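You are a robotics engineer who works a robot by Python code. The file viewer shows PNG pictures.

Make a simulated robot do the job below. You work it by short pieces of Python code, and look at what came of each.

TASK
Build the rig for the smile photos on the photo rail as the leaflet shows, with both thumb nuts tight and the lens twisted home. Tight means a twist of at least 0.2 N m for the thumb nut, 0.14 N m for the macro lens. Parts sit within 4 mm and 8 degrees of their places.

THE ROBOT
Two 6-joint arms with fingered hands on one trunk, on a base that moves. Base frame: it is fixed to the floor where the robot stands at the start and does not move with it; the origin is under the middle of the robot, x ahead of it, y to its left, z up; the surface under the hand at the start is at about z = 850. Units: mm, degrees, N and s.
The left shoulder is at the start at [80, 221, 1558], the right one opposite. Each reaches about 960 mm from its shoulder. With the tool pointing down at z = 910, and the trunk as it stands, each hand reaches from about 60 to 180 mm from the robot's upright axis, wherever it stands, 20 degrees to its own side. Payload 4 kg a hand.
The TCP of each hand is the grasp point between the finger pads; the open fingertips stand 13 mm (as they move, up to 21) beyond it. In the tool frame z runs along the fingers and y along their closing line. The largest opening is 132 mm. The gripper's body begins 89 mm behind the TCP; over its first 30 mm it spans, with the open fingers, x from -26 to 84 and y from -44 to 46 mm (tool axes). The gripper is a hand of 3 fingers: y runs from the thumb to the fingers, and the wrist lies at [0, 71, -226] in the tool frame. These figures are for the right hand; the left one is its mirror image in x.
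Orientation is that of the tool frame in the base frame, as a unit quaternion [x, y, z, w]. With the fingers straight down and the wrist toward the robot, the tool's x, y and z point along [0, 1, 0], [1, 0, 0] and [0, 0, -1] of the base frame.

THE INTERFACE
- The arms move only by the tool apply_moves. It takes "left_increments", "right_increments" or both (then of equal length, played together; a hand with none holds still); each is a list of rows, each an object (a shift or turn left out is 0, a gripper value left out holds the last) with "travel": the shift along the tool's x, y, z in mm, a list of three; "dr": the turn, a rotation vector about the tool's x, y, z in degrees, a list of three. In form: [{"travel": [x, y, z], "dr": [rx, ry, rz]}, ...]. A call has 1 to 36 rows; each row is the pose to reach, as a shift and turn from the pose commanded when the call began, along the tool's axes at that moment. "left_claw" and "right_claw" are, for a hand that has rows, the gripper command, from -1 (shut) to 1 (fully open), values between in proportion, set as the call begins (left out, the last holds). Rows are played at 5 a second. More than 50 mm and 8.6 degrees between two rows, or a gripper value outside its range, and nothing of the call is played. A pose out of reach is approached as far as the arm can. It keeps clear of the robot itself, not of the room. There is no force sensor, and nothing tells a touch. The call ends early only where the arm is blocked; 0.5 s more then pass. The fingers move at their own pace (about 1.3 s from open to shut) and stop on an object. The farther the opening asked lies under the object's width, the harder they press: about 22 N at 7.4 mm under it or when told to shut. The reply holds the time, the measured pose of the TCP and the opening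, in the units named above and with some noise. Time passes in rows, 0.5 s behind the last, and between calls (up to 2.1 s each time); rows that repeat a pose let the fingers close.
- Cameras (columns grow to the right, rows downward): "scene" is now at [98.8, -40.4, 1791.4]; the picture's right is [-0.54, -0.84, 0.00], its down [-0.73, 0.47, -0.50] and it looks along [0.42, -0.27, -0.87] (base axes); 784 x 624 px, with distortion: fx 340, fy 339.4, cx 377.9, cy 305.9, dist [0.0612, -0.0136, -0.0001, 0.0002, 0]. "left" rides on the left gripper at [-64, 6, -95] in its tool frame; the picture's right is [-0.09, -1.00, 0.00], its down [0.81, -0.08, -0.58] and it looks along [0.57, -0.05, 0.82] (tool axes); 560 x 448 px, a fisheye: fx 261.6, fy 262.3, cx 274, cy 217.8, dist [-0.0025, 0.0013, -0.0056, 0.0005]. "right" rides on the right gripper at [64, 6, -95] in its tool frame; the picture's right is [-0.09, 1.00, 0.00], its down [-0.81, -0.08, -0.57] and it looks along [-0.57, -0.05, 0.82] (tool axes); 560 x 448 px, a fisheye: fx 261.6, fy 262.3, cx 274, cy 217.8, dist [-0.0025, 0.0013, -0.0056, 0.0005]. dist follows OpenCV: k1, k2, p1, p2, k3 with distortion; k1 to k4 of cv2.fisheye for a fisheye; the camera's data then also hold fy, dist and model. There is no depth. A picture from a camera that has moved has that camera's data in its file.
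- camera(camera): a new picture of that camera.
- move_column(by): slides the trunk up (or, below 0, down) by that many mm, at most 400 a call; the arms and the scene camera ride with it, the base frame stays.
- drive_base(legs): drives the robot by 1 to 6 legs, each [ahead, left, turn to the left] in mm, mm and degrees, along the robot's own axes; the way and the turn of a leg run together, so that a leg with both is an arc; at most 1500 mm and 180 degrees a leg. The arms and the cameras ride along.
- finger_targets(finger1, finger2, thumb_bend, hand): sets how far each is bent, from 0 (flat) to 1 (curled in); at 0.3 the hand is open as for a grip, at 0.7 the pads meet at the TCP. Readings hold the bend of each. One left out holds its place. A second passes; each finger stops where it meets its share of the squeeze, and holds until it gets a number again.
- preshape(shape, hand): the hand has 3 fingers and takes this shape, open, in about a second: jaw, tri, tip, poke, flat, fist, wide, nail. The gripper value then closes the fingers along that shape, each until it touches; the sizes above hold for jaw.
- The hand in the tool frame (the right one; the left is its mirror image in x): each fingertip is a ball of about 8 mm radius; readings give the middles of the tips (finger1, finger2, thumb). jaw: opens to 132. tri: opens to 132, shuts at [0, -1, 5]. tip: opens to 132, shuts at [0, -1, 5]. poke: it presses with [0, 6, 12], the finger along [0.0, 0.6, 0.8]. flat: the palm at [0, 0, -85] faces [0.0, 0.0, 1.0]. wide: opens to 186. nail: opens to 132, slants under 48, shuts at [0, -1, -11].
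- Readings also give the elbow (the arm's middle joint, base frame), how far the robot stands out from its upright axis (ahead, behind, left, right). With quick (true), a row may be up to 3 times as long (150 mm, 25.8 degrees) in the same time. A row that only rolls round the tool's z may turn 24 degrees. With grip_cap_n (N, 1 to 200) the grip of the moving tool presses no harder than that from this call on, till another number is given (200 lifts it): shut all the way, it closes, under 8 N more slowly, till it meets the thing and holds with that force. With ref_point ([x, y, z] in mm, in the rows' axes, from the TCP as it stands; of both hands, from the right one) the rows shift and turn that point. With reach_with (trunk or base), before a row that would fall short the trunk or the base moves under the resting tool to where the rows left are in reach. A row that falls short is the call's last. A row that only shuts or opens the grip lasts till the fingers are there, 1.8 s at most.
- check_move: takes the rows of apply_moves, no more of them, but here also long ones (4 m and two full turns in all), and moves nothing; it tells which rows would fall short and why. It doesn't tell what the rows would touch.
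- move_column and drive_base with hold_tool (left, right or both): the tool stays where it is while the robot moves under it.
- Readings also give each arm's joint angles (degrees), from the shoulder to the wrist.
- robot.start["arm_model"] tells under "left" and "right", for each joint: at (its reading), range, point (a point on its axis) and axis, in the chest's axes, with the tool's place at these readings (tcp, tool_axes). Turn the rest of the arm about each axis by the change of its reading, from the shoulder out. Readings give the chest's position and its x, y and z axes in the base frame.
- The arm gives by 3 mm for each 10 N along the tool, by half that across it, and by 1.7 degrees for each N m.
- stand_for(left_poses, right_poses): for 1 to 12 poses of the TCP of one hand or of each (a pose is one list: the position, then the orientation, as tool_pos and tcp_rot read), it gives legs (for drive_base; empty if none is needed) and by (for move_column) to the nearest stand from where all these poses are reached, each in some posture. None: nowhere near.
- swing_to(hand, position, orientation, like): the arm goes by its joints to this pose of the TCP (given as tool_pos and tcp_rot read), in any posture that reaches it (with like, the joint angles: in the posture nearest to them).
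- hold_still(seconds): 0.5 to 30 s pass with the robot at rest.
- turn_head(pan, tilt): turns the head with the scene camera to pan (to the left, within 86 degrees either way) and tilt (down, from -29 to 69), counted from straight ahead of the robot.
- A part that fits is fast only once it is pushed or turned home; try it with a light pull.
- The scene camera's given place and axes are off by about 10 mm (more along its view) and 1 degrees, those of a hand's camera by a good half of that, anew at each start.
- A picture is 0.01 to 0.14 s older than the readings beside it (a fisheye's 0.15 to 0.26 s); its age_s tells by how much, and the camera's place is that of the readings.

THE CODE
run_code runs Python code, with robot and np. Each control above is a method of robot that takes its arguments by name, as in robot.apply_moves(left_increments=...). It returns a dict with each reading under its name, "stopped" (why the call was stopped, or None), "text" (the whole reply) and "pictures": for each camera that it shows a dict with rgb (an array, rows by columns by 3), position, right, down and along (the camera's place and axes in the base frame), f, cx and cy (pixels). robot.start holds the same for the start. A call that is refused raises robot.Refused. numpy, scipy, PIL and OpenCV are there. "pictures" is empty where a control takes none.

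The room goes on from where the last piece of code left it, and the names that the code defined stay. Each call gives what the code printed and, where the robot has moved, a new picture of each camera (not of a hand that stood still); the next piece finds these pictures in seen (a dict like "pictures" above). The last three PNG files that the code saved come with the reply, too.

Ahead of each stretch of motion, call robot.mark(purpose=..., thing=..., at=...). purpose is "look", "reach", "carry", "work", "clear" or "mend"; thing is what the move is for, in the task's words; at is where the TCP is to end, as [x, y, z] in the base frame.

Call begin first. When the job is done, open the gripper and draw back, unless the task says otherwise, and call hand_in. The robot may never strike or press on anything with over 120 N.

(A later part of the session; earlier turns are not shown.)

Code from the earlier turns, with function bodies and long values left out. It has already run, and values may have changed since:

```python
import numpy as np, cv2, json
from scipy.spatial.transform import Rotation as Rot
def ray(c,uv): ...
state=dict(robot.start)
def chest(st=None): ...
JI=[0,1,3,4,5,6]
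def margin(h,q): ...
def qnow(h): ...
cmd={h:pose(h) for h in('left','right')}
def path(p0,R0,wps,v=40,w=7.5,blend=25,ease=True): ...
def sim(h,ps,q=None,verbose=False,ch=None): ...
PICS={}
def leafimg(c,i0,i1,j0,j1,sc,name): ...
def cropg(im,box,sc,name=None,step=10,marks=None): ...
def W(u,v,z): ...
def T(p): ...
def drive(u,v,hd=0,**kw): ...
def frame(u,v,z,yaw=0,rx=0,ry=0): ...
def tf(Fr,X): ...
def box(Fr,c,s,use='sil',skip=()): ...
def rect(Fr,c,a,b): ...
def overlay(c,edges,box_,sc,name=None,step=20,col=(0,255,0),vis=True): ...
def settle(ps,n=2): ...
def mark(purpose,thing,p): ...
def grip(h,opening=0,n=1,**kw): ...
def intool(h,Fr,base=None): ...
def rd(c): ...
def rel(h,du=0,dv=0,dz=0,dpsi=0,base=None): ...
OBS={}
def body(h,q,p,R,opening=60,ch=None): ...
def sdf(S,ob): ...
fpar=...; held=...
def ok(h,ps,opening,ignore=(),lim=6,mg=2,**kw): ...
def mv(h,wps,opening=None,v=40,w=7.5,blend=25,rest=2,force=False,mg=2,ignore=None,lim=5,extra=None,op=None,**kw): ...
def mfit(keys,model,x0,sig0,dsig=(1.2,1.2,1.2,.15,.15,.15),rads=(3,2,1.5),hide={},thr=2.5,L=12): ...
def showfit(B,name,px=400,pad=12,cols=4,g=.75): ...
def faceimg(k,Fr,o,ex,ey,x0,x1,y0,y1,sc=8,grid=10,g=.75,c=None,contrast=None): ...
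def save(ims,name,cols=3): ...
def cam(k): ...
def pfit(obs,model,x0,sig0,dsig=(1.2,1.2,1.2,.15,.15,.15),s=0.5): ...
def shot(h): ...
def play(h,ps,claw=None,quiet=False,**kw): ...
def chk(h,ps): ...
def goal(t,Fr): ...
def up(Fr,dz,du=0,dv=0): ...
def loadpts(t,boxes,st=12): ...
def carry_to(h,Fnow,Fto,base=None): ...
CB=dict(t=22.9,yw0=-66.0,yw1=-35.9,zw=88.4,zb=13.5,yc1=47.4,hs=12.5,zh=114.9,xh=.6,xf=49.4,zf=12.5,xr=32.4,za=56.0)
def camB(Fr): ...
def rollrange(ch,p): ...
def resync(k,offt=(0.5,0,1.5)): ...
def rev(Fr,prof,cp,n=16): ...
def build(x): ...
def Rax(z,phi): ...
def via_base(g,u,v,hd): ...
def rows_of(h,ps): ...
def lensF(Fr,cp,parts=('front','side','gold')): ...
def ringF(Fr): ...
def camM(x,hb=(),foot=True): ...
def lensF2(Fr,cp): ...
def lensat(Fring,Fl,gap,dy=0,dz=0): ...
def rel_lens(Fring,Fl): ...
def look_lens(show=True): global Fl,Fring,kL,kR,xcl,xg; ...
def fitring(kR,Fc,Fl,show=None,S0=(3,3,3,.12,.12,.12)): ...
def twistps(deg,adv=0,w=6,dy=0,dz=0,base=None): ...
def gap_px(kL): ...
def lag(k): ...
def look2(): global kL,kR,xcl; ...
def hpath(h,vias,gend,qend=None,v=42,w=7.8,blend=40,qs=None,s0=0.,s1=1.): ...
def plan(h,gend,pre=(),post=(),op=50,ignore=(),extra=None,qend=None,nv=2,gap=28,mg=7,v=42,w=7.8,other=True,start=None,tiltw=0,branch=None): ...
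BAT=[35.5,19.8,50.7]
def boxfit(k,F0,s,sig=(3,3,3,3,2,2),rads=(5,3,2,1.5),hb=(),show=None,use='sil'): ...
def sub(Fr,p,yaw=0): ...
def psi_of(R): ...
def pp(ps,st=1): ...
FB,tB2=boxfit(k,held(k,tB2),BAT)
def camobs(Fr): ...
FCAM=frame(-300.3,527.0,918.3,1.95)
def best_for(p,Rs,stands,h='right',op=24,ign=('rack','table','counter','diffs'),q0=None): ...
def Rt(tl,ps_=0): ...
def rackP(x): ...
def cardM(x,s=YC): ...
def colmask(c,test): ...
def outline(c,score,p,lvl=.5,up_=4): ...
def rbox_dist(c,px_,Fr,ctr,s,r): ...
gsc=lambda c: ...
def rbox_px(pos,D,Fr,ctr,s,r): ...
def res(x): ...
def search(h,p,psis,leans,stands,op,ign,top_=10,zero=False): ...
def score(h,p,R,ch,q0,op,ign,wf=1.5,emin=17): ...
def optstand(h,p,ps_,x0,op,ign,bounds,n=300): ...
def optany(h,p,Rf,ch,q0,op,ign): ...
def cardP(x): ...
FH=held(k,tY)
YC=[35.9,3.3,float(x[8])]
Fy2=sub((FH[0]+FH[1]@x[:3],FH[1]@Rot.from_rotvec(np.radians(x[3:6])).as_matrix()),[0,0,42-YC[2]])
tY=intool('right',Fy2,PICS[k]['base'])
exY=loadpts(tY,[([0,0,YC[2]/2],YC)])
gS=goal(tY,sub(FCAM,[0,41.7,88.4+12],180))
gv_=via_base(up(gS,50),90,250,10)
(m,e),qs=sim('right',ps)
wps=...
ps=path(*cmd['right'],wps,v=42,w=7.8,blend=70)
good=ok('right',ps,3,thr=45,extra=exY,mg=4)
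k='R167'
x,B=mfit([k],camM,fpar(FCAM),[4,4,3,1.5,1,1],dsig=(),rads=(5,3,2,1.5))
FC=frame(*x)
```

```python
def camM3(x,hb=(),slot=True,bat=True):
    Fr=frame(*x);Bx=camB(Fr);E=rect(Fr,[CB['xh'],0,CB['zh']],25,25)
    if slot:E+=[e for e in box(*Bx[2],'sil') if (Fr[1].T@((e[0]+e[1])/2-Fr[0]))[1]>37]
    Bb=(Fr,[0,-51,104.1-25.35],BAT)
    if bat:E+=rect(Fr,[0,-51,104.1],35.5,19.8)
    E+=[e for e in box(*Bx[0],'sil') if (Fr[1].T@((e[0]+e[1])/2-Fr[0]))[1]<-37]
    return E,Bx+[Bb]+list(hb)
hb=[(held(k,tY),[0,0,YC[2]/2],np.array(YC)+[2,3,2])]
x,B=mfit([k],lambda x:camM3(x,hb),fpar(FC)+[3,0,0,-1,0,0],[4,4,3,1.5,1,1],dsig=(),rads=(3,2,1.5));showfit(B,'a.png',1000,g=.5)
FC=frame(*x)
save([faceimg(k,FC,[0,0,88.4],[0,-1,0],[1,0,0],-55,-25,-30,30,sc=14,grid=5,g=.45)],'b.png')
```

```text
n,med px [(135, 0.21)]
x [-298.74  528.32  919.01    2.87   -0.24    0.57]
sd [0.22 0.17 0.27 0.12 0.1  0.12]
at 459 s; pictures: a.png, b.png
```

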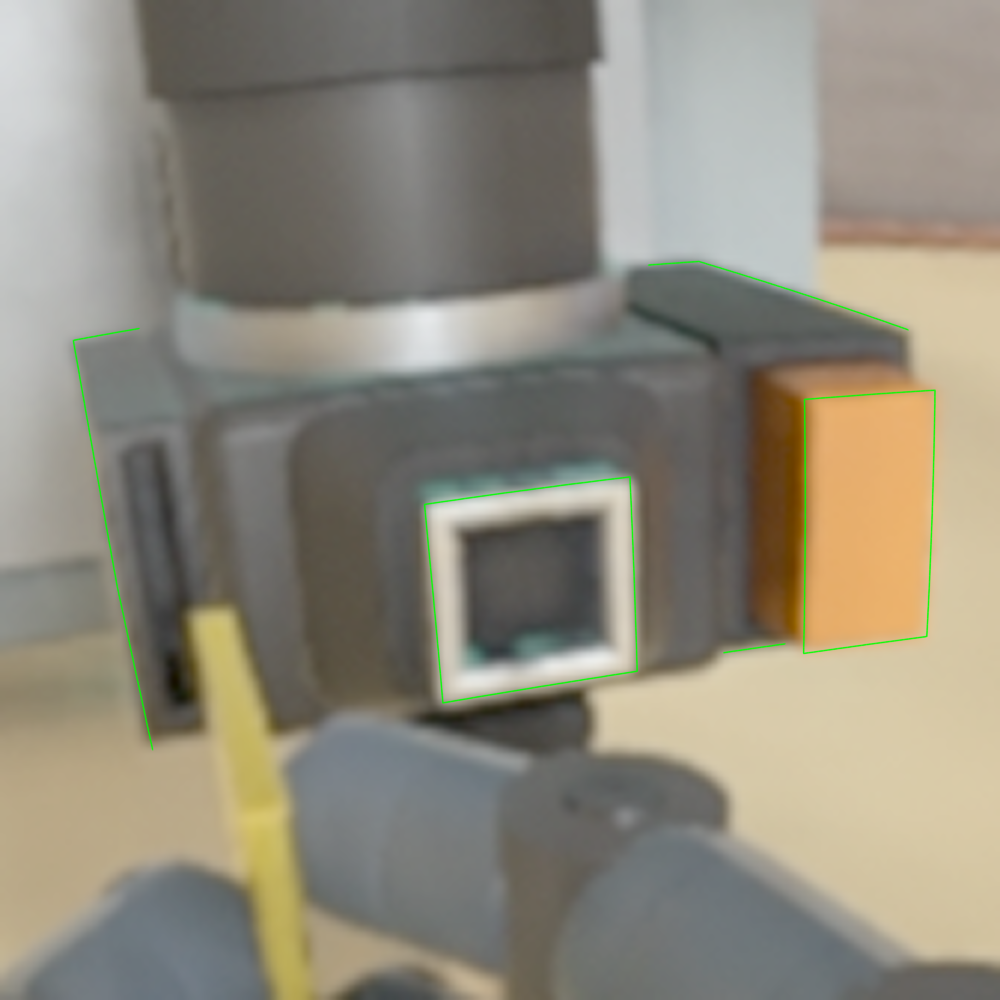

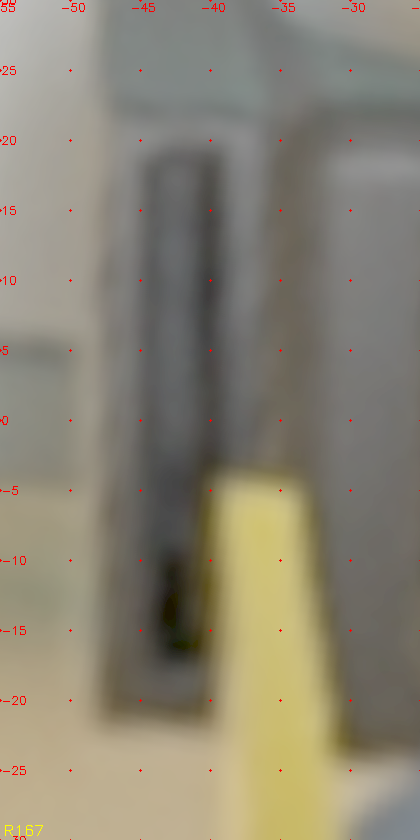

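```python
Fh=held(k,tY)
g1=carry_to('right',Fh,sub(FC,[0.7,42.0,88.4+4],180));print(T(g1[0])-T(cmd['right'][0]))
mv('right',[(g1[0]+W(0,0,12),g1[1]),g1],v=16,blend=4,rest=2)
k=shot('right')
hb=[(held(k,tY),[0,0,YC[2]/2],np.array(YC)+[2,3,2])]
c=cam(k);overlay(c,box(held(k,tY),[0,0,YC[2]/2],YC,'all')+rect(FC,[0.9,42,88.4],36.5,5.3),(230,110,330,260),7,'a.png',step=10,vis=False)
save([faceimg(k,FC,[0,0,88.4],[0,-1,0],[1,0,0],-55,-25,-10,35,sc=18,grid=5,g=.45),faceimg(k,FC,[0,0,92.4],[0,-1,0],[1,0,0],-55,-25,-10,35,sc=18,grid=5,g=.45)],'b.png')
print(FC[1].T@(held(k,tY)[0]-FC[0]))
```

```text
[  3.44   0.61 -53.6 ]
right t 460.3 T [-299.2   569.86 1048.  ] d [-0.6  -1.84 -1.53] w 0.0 mg 28.0
R169
[ 0.32 39.51 92.63]
at 460 s; pictures: scene, right, a.png, b.png
```

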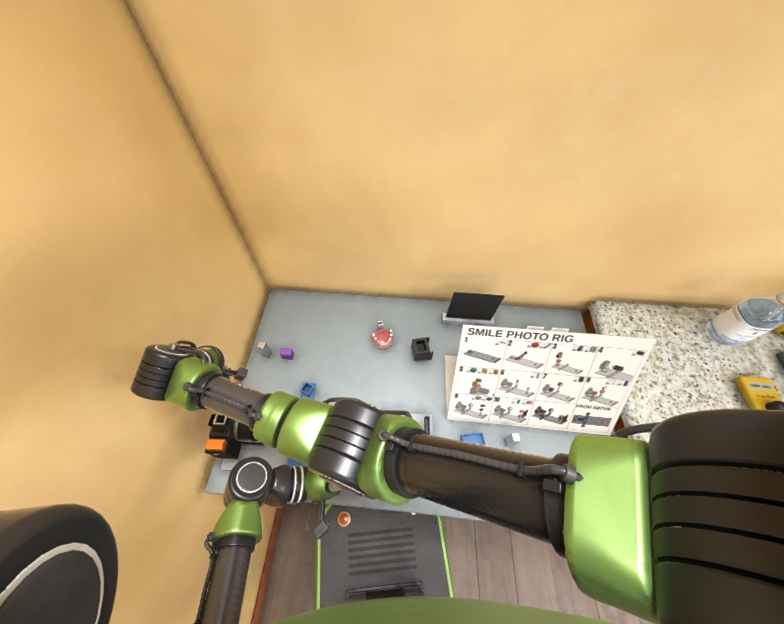

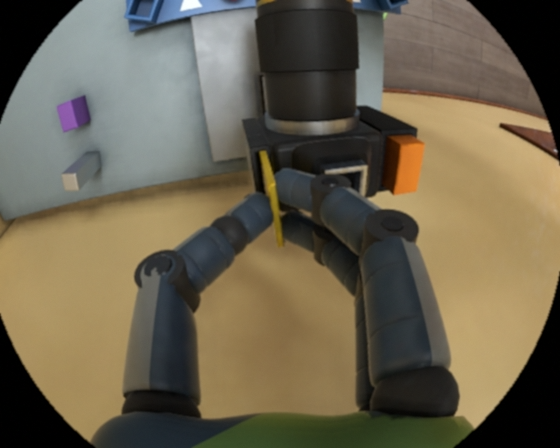

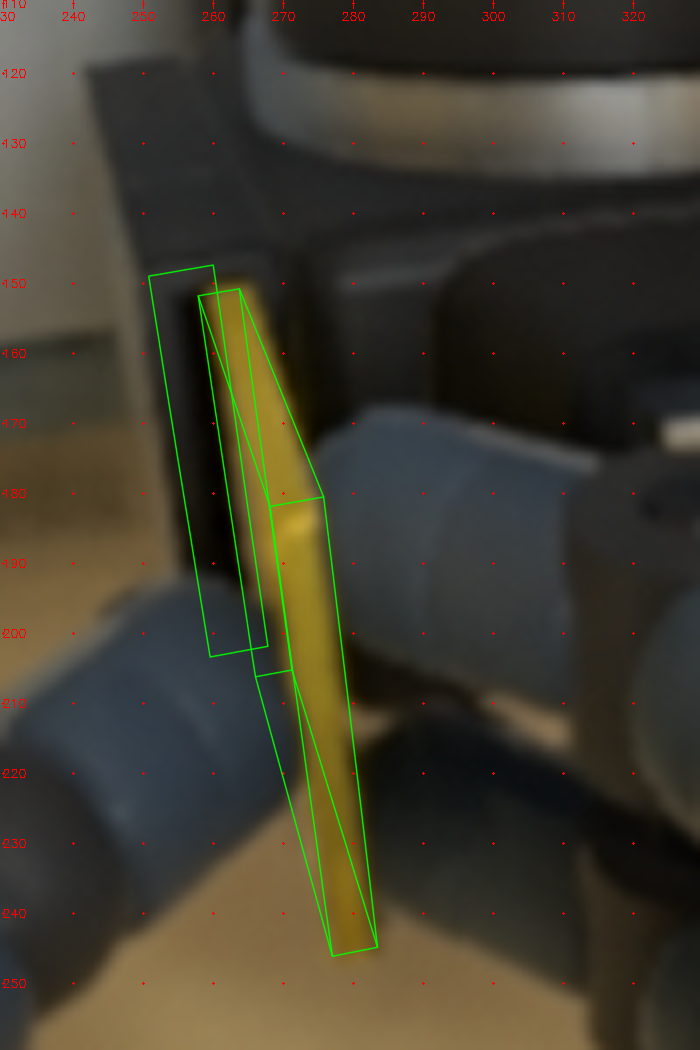

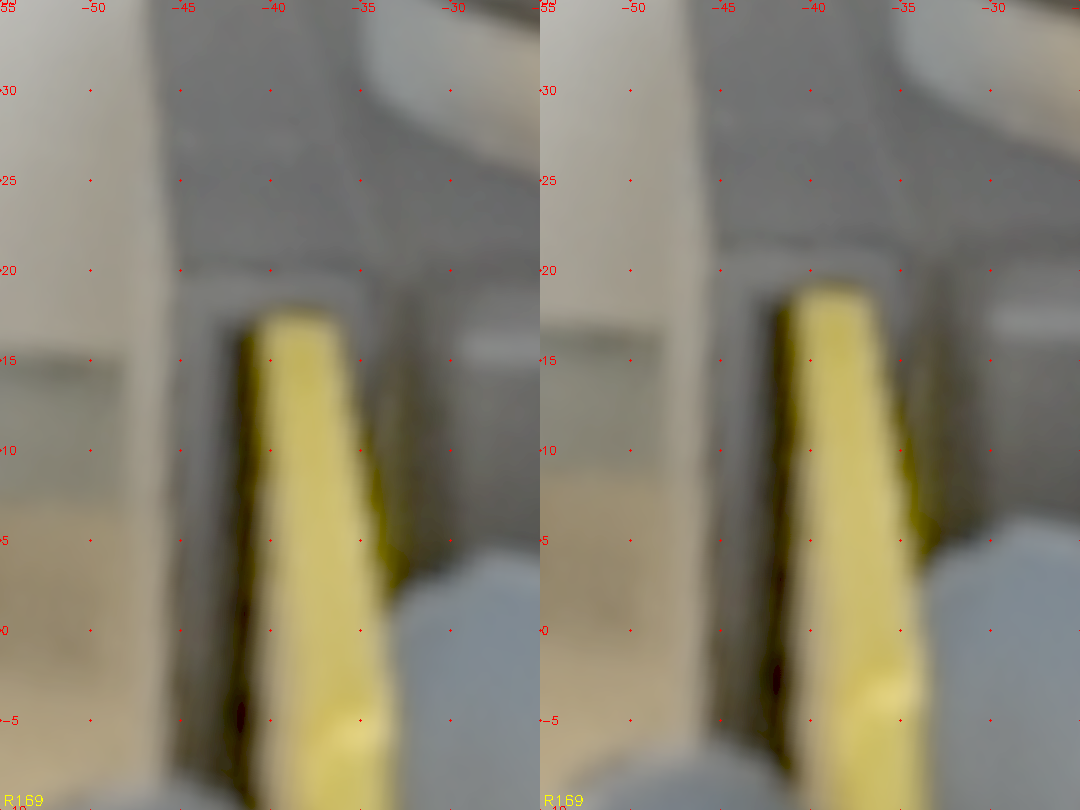

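```python
x,B=mfit([k],lambda x:camM3(x,hb),fpar(FC)+[-2,-2,0,0,0,0],[3,3,2,.7,.5,.5],dsig=(),rads=(4,3,2,1.5));showfit(B,'a.png',1000,g=.5)
FC2=frame(*x)
im=cam(k)['rgb'];cropg((255*(im/255.)**.6).astype(np.uint8),(245,140,300,255),10,'b.png',step=5)
save([faceimg(k,FC2,[0,0,88.4],[0,-1,0],[1,0,0],-55,-25,-10,35,sc=18,grid=5,g=.45),faceimg(k,FC2,[0,0,92.4],[0,-1,0],[1,0,0],-55,-25,-10,35,sc=18,grid=5,g=.45)],'c.png')
print(FC2[1].T@(held(k,tY)[0]-FC2[0]))
```

```text
n,med px [(121, 0.18)]
x [-301.36  524.77  916.4     2.84   -0.5     0.41]
sd [0.17 0.16 0.19 0.1  0.1  0.1 ]
[ 3.33 42.48 95.46]
at 460 s; pictures: a.png, b.png, c.png
```

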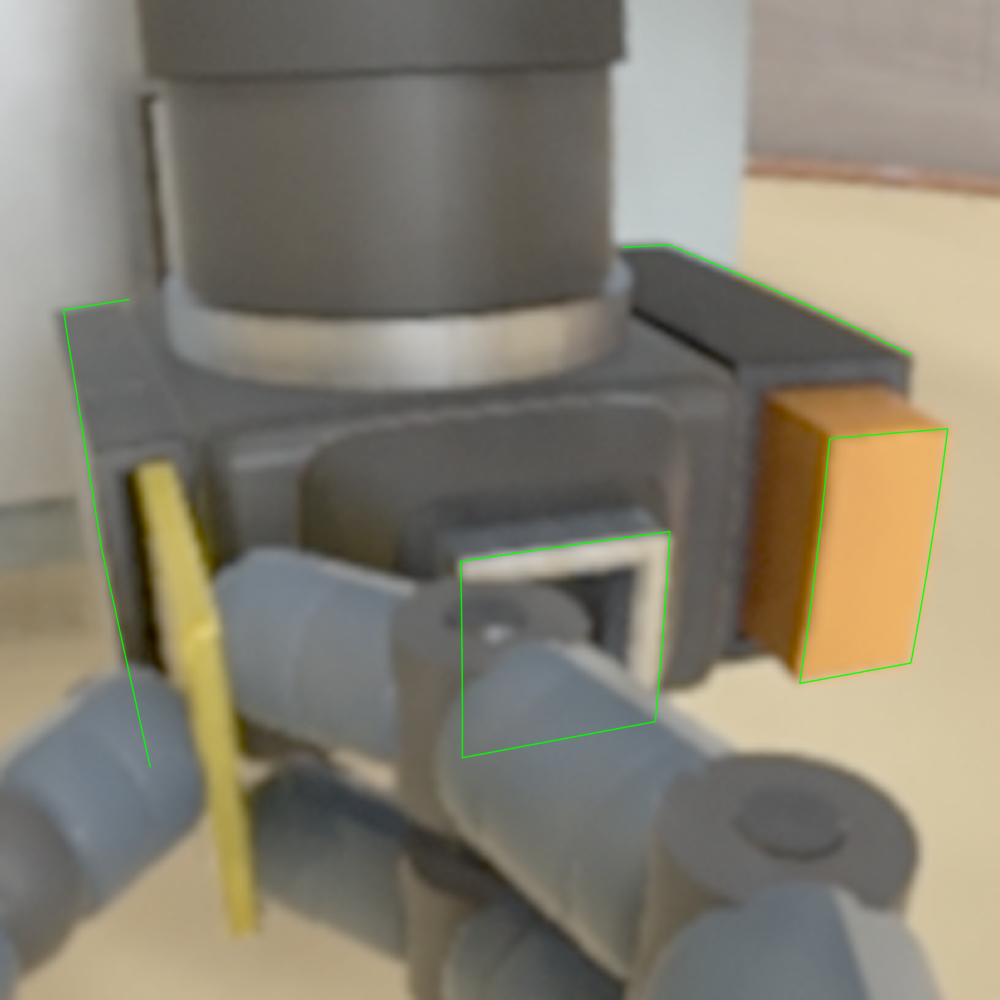

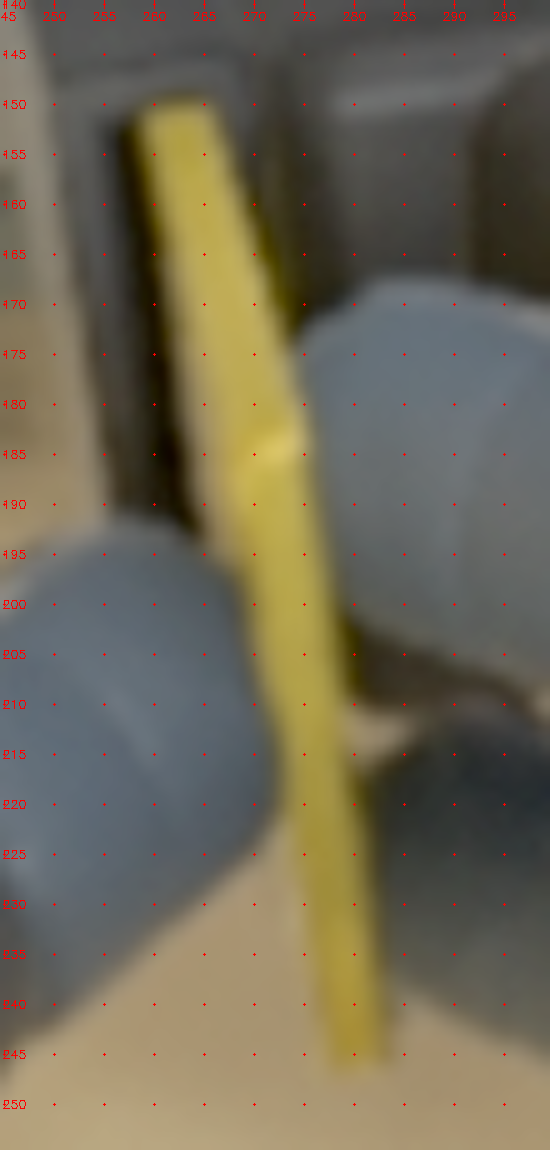

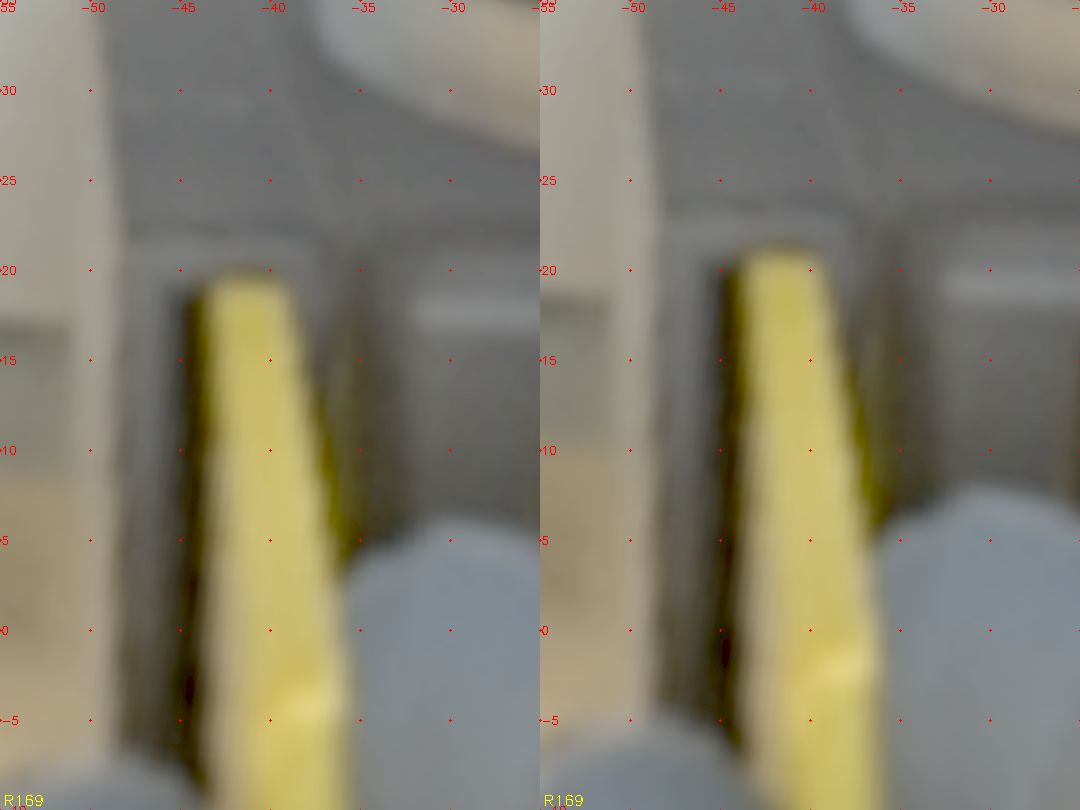

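```python
d=FC2[1]@np.array([-2.6,0.7,-4.5]);p,R=cmd['right']
play('right',[(p+d*[1,1,.3],R),(p+d,R),(p+d,R),(p+d,R)])
k=shot('right');hb=[(held(k,tY),[0,0,YC[2]/2],np.array(YC)+[2,3,2])]
x,B=mfit([k],lambda x:camM3(x,hb),fpar(FC2),[3,3,2,.7,.5,.5],dsig=(),rads=(4,3,2,1.5))
FC3=frame(*x);rl=FC3[1].T@(held(k,tY)[0]-FC3[0]);print(rl)
save([faceimg(k,FC3,[0,0,88.4],[0,-1,0],[1,0,0],-55,-25,-10,35,sc=18,grid=5,g=.45),faceimg(k,FC3,[0,0,rl[2]],[0,-1,0],[1,0,0],-55,-25,-10,35,sc=18,grid=5,g=.45)],'c.png')
```

```text
right t 461.2 pos [ 638.6  102.5 1046.5] d_cmd [-0.01  0.61  1.46] rot_err [ 0.16 -0.2   0.07] w 0.0 stopped None q [ -63.4   41.2    0.    47.5  -28.9  -78.7 -105.8]
R170
n,med px [(125, 0.19)]
x [-301.4   525.84  916.21    3.13   -0.72    0.25]
sd [0.16 0.16 0.19 0.09 0.09 0.09]
[ 1.11 44.16 94.03]
at 461 s; pictures: scene, right, c.png
```

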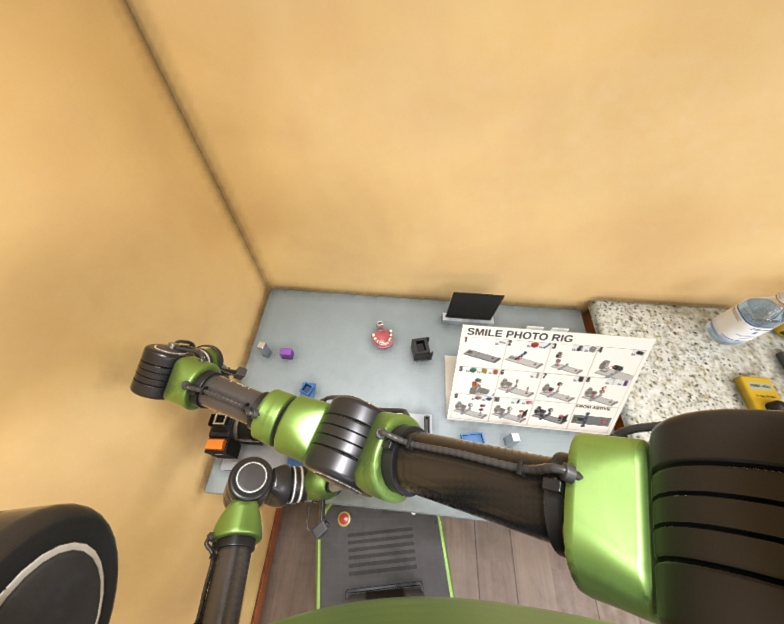

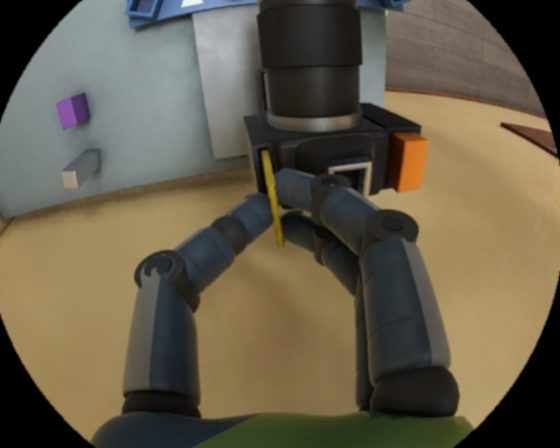

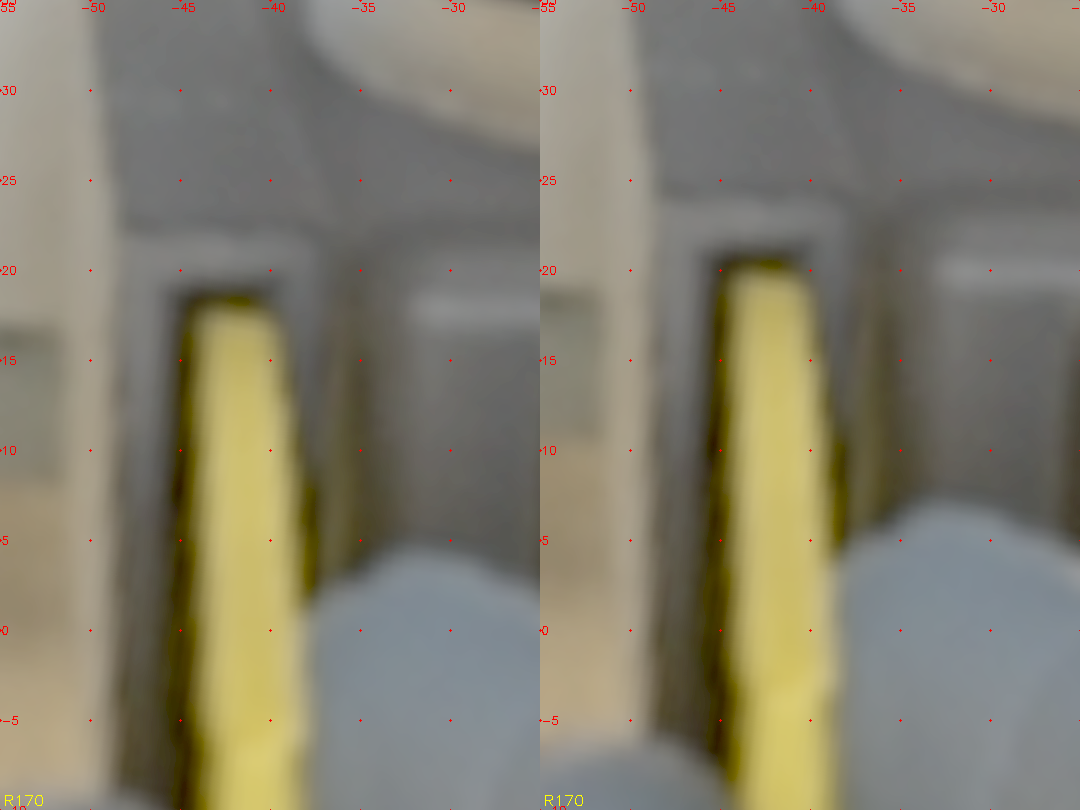

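```python
ims=[]
for k_ in('R167','R169','R170'):
    im=cam(k_)['rgb'];ims.append(cropg((255*(im/255.)**.55).astype(np.uint8),(245,135,295,255),9,None,step=5))
save(ims,'a.png')
for k_ in('R166','R167','R169','R170'):
    c=PICS[k_];print(k_,T(rd(c)[0]),T(c['cmd'][0]),T(c['base'][0]))
print(state['right_fingertips'],T(chest()[0]))
for i in range(4):
    r=robot.camera(camera='right');print(T(np.array(r['pictures']['right']['position'])))
```

```text
R166 [628.39 892.91 957.1 ] [630.2 892.9 961.3] [628.78 892.77 957.59]
R167 [-301.13  570.89 1102.1 ] [-302.04  571.09 1103.13] [-302.54  571.09 1101.63]
R169 [-299.2   569.86 1048.  ] [-298.59  571.7  1049.53] [-299.32  569.14 1048.28]
R170 [-301.83  572.03 1046.5 ] [-301.26  572.23 1045.04] [-302.12  572.07 1046.48]
[[12.6, 6.9, 5.6], [-12.4, 8.2, 5.1], [-0.4, -7.2, 4.4]] [  89.65  246.98 1583.  ]
[-238.18  586.08 1140.4 ]
[-238.18  586.08 1140.4 ]
[-238.18  586.08 1140.4 ]
[-238.18  586.08 1140.4 ]
at 461 s; pictures: a.png
```

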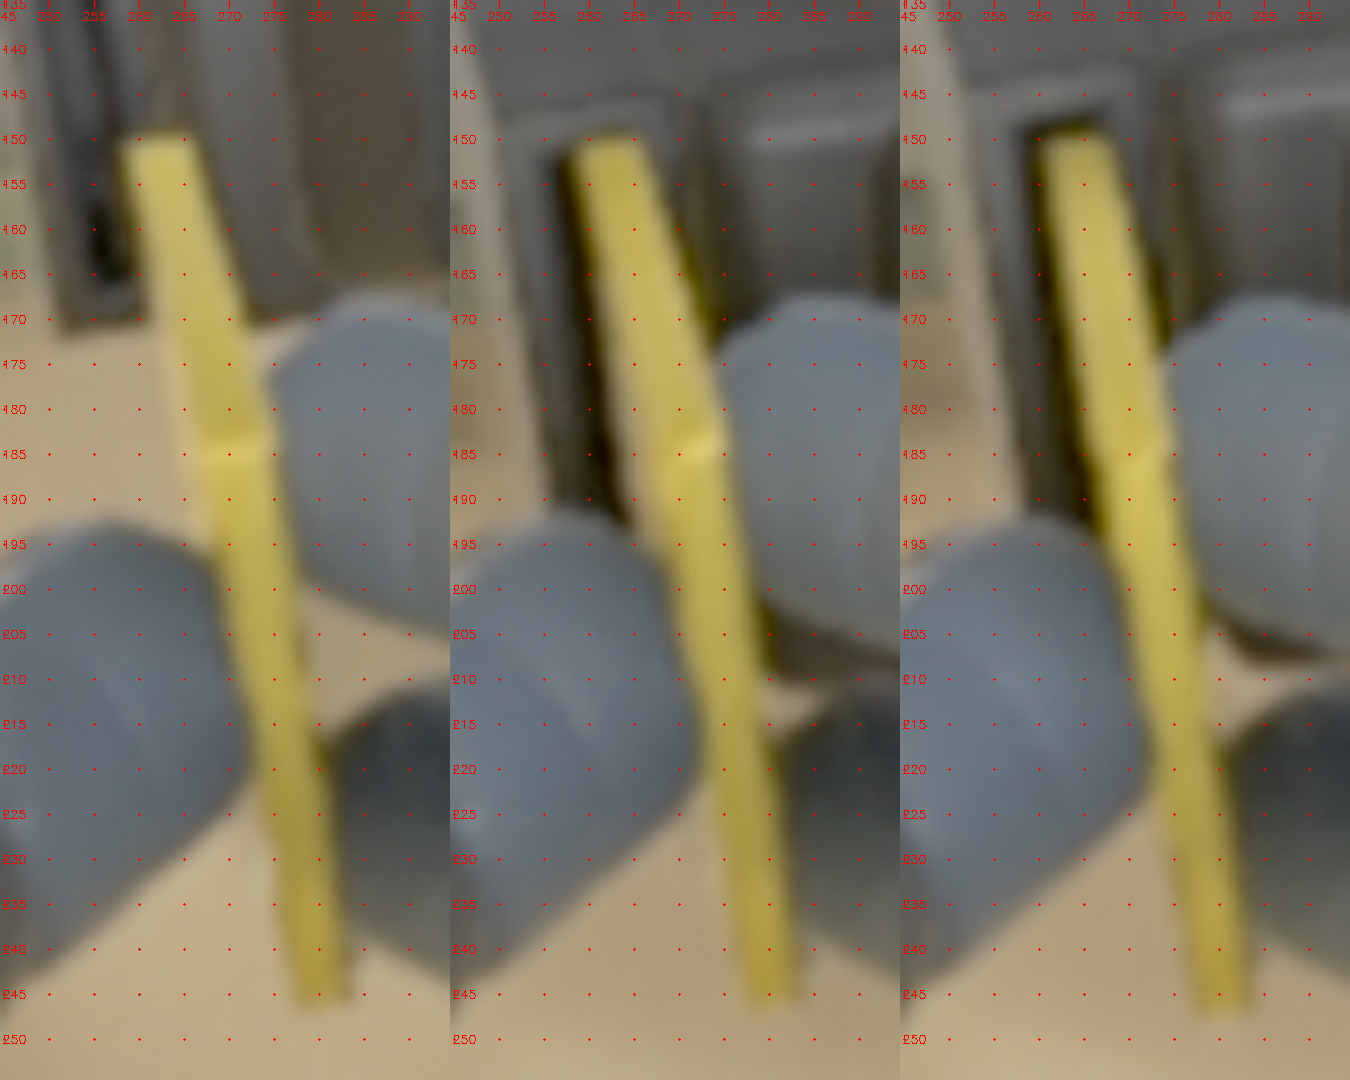

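```python
ims=[]
for k_,bx in(('R167',(232,95,282,180)),('R170',(236,105,286,190)),('R156',(122,135,172,220)),('R159',(112,160,162,245))):
    im=cam(k_)['rgb'];ims.append(cropg((255*(im/255.)**.45).astype(np.uint8),bx,8,None,step=5))
save(ims,'a.png',4)
```

```text
at 461 s; pictures: a.png
```

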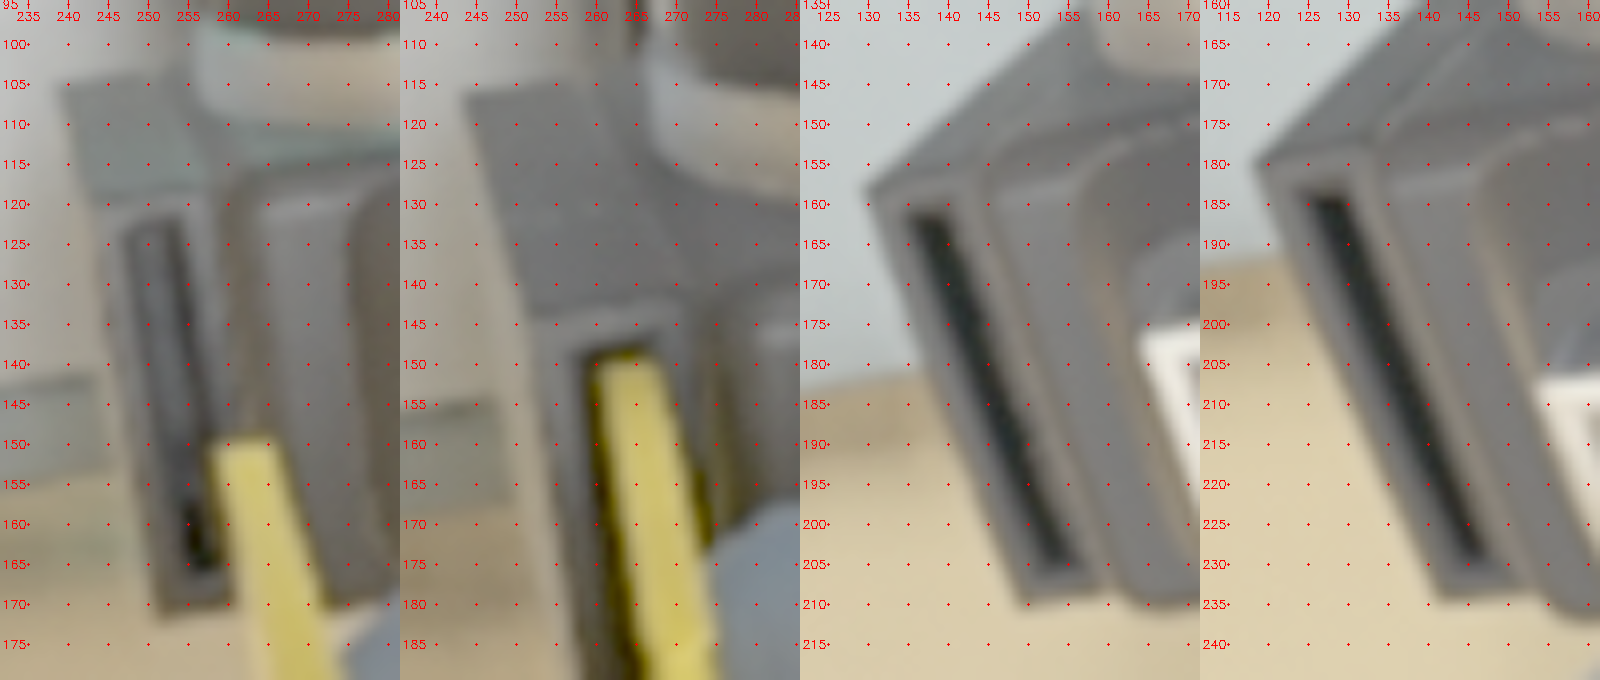

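```python
FS={}
for k_,x0,bat in(('R167',fpar(FC),True),('R170',fpar(FC3),True),('R159',[-300.4,527.2,918.6,2,0.2,0],True),('R156',[-299.15,528.05,919.64,1.88,.19,.71],False)):
    hb_=[(held(k_,tB2),[0,0,25],np.array(BAT)+3)] if k_=='R156' else []
    x,B=mfit([k_],lambda x:camM3(x,hb_,slot=False,bat=bat),x0,[3,3,3,1,.7,.7],dsig=(),rads=(3,2,1.5));FS[k_]=frame(*x)
def tri_in(obs):
    A=np.zeros((3,3));b=np.zeros(3);L=[]
    for k_,px_ in obs.items():
        c=cam(k_);Fr=FS[k_];o=Fr[1].T@(c['position']-Fr[0]);d=Fr[1].T@ray(c,px_);M=np.eye(3)-np.outer(d,d);A+=M;b+=M@o;L.append((o,d))
    p=np.linalg.solve(A,b);return p.round(1),[round(float(np.linalg.norm(np.cross(p-o,d))),1) for o,d in L]
print('outer front',tri_in({'R167':(242.3,120.3),'R170':(251.6,144.6),'R156':(129.3,158),'R159':(118,180)}))
print('outer back',tri_in({'R167':(250.8,172),'R156':(148.8,210.3),'R159':(141.6,235)}))
print('slot front outer',tri_in({'R167':(246.3,123),'R170':(256.6,148),'R156':(134.3,161),'R159':(123.7,183.8)}))
print('slot front inner',tri_in({'R167':(254.3,121.3),'R170':(268,145.8),'R156':(140.5,160.5),'R159':(130.3,183.3)}))
print('slot back outer',tri_in({'R167':(254.3,166.6),'R156':(151.5,206),'R159':(144,230.5)}))
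```

```text
n,med px [(108, 0.16)]
x [-298.09  529.54  919.87    2.58    0.24    0.39]
sd [0.4  0.76 0.68 0.19 0.29 0.16]
n,med px [(99, 0.11)]
x [-300.59  527.73  917.57    2.83   -0.13    0.15]
sd [0.37 0.8  0.62 0.17 0.25 0.13]
n,med px [(107, 0.28)]
x [-301.19  527.11  918.83    2.5     0.22    0.1 ]
sd [0.24 0.27 0.21 0.18 0.16 0.12]
n,med px [(83, 0.1)]
x [-299.04  527.52  918.87    1.96   -0.13   -0.21]
sd [0.36 0.35 0.29 0.33 0.21 0.19]
outer front (array([21.5, 47.5, 88.5]), [0.2, 0.2, 0.3, 0.2])
outer back (array([-21.9,  47.7,  88.8]), [0.5, 0.6, 0.2])
slot front outer (array([18.3, 44.9, 87.7]), [0.4, 0.5, 0.5, 0.5])
slot front inner (array([18.7, 38.6, 89.4]), [0.6, 0.9, 0.9, 0.7])
slot back outer (array([-18.4,  44. ,  88.6]), [1.0, 0.9, 0.2])
at 461 s; pictures: none, as the robot has not moved
```

```python
YC=[35.6,3.3,42.0];tY=intool('right',sub(held('R166',tY),[0,0,-3.3]),PICS['R166']['base'])
Fq=FS['R170'];p,R=cmd['right'];d=Fq[1]@np.array([0.8,-1.0,0])
play('right',[(p+d+W(0,0,2),R),(p+d+W(0,0,1),R),(p+d+W(0,0,-1),R),(p+d+W(0,0,-3),R),(p+d+W(0,0,-3),R),(p+d+W(0,0,-3),R)])
k=shot('right')
x,B=mfit([k],lambda x:camM3(x,(),slot=False),fpar(Fq),[3,3,3,1,.7,.7],dsig=(),rads=(3,2,1.5));FS[k]=frame(*x)
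print(FS[k][1].T@(held(k,tY)[0]-FS[k][0]))
ims=[]
for k_ in('R170',k):
    im=cam(k_)['rgb'];ims.append(cropg((255*(im/255.)**.55).astype(np.uint8),(245,135,295,255),9,None,step=5))
save(ims,'a.png')
```

```text
right t 462.5 pos [ 635.5  101.4 1039.9] d_cmd [-1.93  0.01 -2.14] rot_err [-0.14  0.01  0.1 ] w 0.0 stopped None q [ -63.6   40.8    0.    47.2  -29.   -78.3 -105.3]
R171
n,med px [(95, 0.18)]
x [-300.38  527.25  917.55    2.74    0.14    0.05]
sd [0.39 0.82 0.65 0.18 0.24 0.13]
[ 1.25 41.57 81.76]
at 463 s; pictures: scene, right, a.png
```

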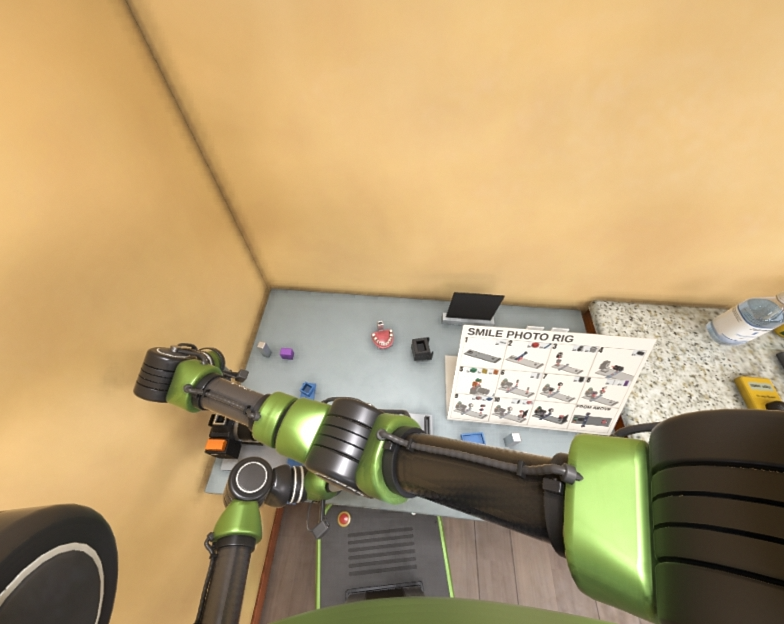

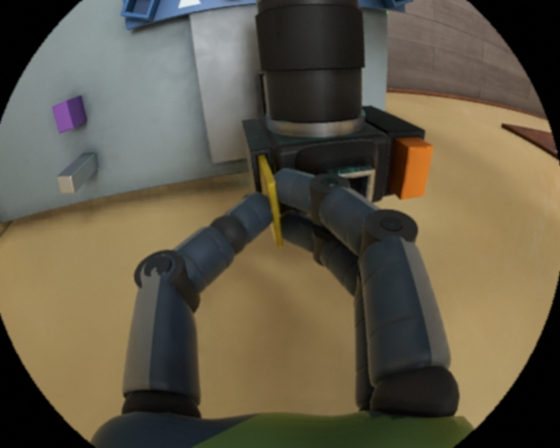

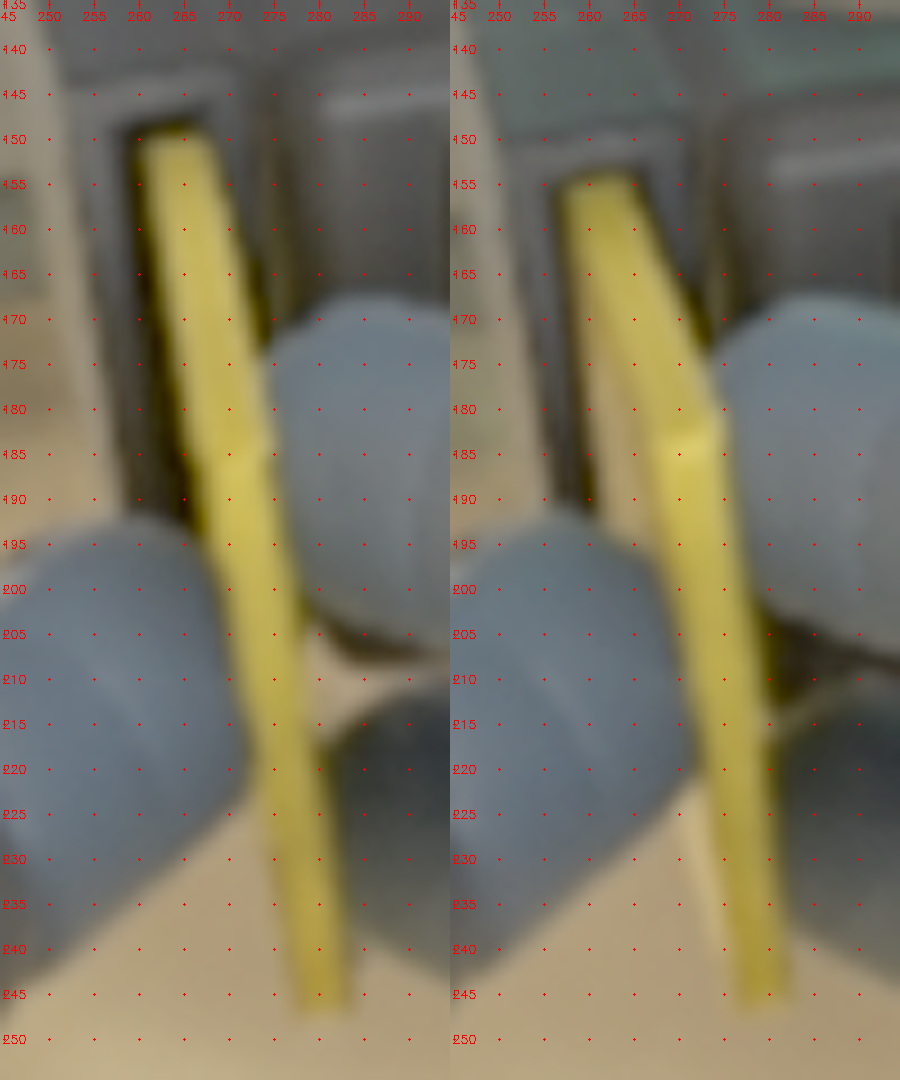

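```python
camobs(FS[k]);p,R=PICS[k]['base']
for dz in(0,-3,-6,-9,-12):
    for op in(2,12):
        S=body('right',qnow('right'),p+W(0,0,dz),R,op)[2]
        print(dz,op,{n:round(float(sdf(S,OBS[n]).min()),1) for n in('cammain','camtop','shoe')})
```

```text
0 2 {'cammain': 17.4, 'camtop': 7.9, 'shoe': 8.1}
0 12 {'cammain': 18.3, 'camtop': 5.0, 'shoe': 6.6}
-3 2 {'cammain': 14.4, 'camtop': 6.4, 'shoe': 5.9}
-3 12 {'cammain': 15.3, 'camtop': 2.7, 'shoe': 4.0}
-6 2 {'cammain': 11.4, 'camtop': 4.6, 'shoe': 4.1}
-6 12 {'cammain': 12.3, 'camtop': 1.0, 'shoe': 1.6}
-9 2 {'cammain': 8.4, 'camtop': 1.7, 'shoe': 2.8}
-9 12 {'cammain': 9.3, 'camtop': 0.0, 'shoe': -0.4}
-12 2 {'cammain': 5.4, 'camtop': -1.1, 'shoe': 1.1}
-12 12 {'cammain': 6.3, 'camtop': -1.1, 'shoe': -1.6}
at 463 s; pictures: none, as the robot has not moved
```

```python
play('right',[rel('right',-0.3,0.4,-2),rel('right',-0.3,0.4,-4)])
mark('clear','yellow memory card',cmd['right'][0]+W(0,0,40))
grip('right',11,3)
k=shot('right')
x,B=mfit([k],lambda x:camM3(x,(),slot=False),fpar(FS['R171']),[3,3,3,1,.7,.7],dsig=(),rads=(3,2,1.5));FS[k]=frame(*x)
im=cam(k)['rgb'];cropg((255*(im/255.)**.55).astype(np.uint8),(235,135,305,255),8,'a.png',step=5);
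```

```text
right t 463.3 pos [ 637.7  102.8 1036.5] d_cmd [-0.2   1.25 -1.54] rot_err [-0.04  0.08  0.16] w 0.0 stopped None q [ -63.4   41.2    0.    45.8  -29.1  -77.4 -104.9]
right t 464.8 pos [ 637.7  102.7 1036.3] d_cmd [-0.2   1.15 -1.74] rot_err [-0.04  0.08  0.16] w 11.6 stopped None q [ -63.4   41.2    0.    45.9  -29.1  -77.4 -104.9]
   T [-301.73  571.11 1036.3 ] tips [[12.0, 12.9, 5.4], [-11.7, 13.5, 6.1], [-0.3, -14.6, 4.7]]
R172
n,med px [(94, 0.16)]
x [-301.5   526.94  917.67    2.71    0.07    0.  ]
sd [0.38 0.82 0.64 0.19 0.24 0.13]
at 465 s; pictures: scene, right, a.png
```

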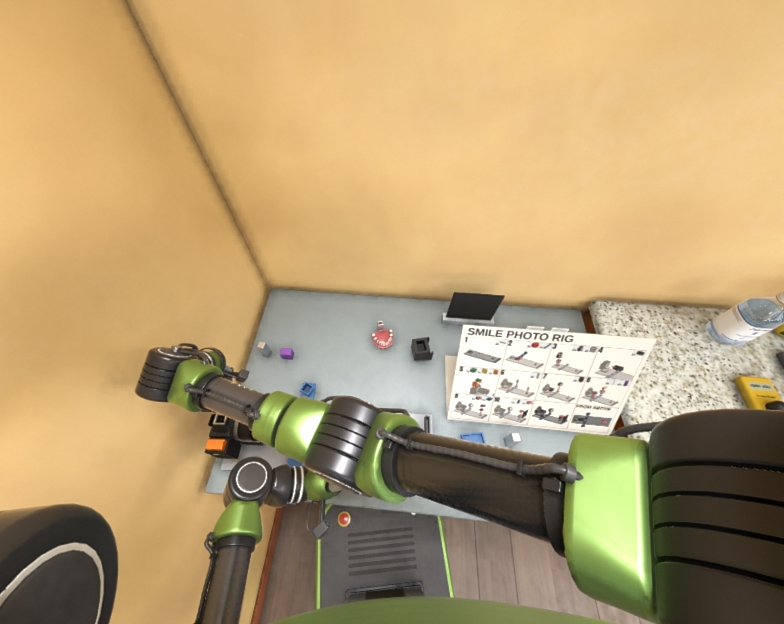

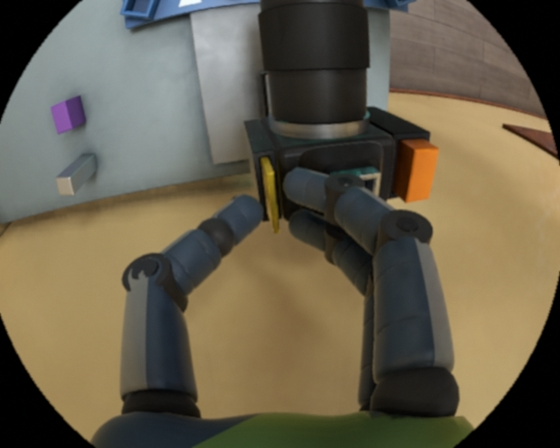

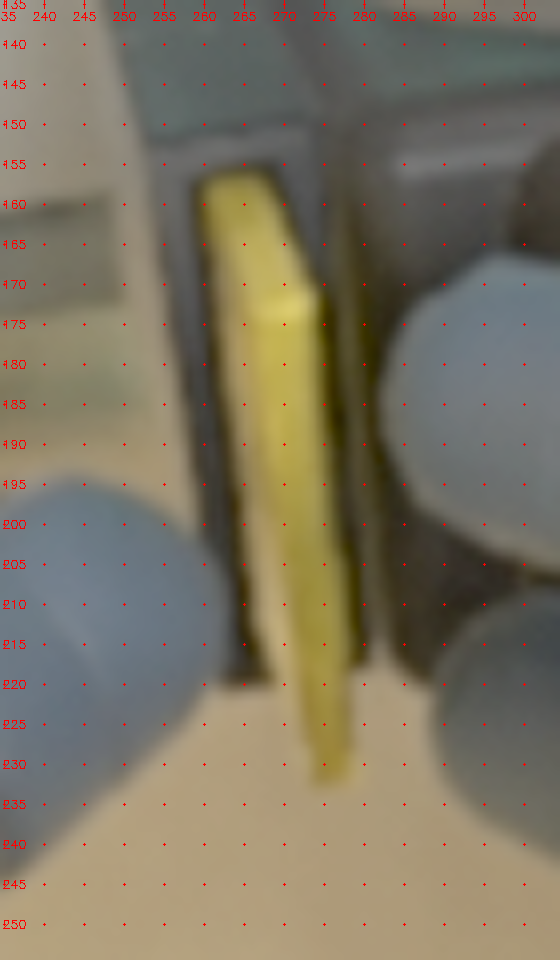

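```python
Fq=FS[k];c=cam(k)
for px_,xx in(((270.3,172),17.8),((276,232.6),-17.8)):
    o=Fq[1].T@(c['position']-Fq[0]);d=Fq[1].T@ray(c,px_);print(o+d*(xx-o[0])/d[0])
leafimg(cam('R3'),2,3.05,2,3.05,11,'a.png');leafimg(cam('R4'),1,2.05,.95,2.05,11,'b.png')
```

```text
[ 17.8   41.75 106.72]
[-17.8   42.77 107.3 ]
at 465 s; pictures: a.png, b.png
```

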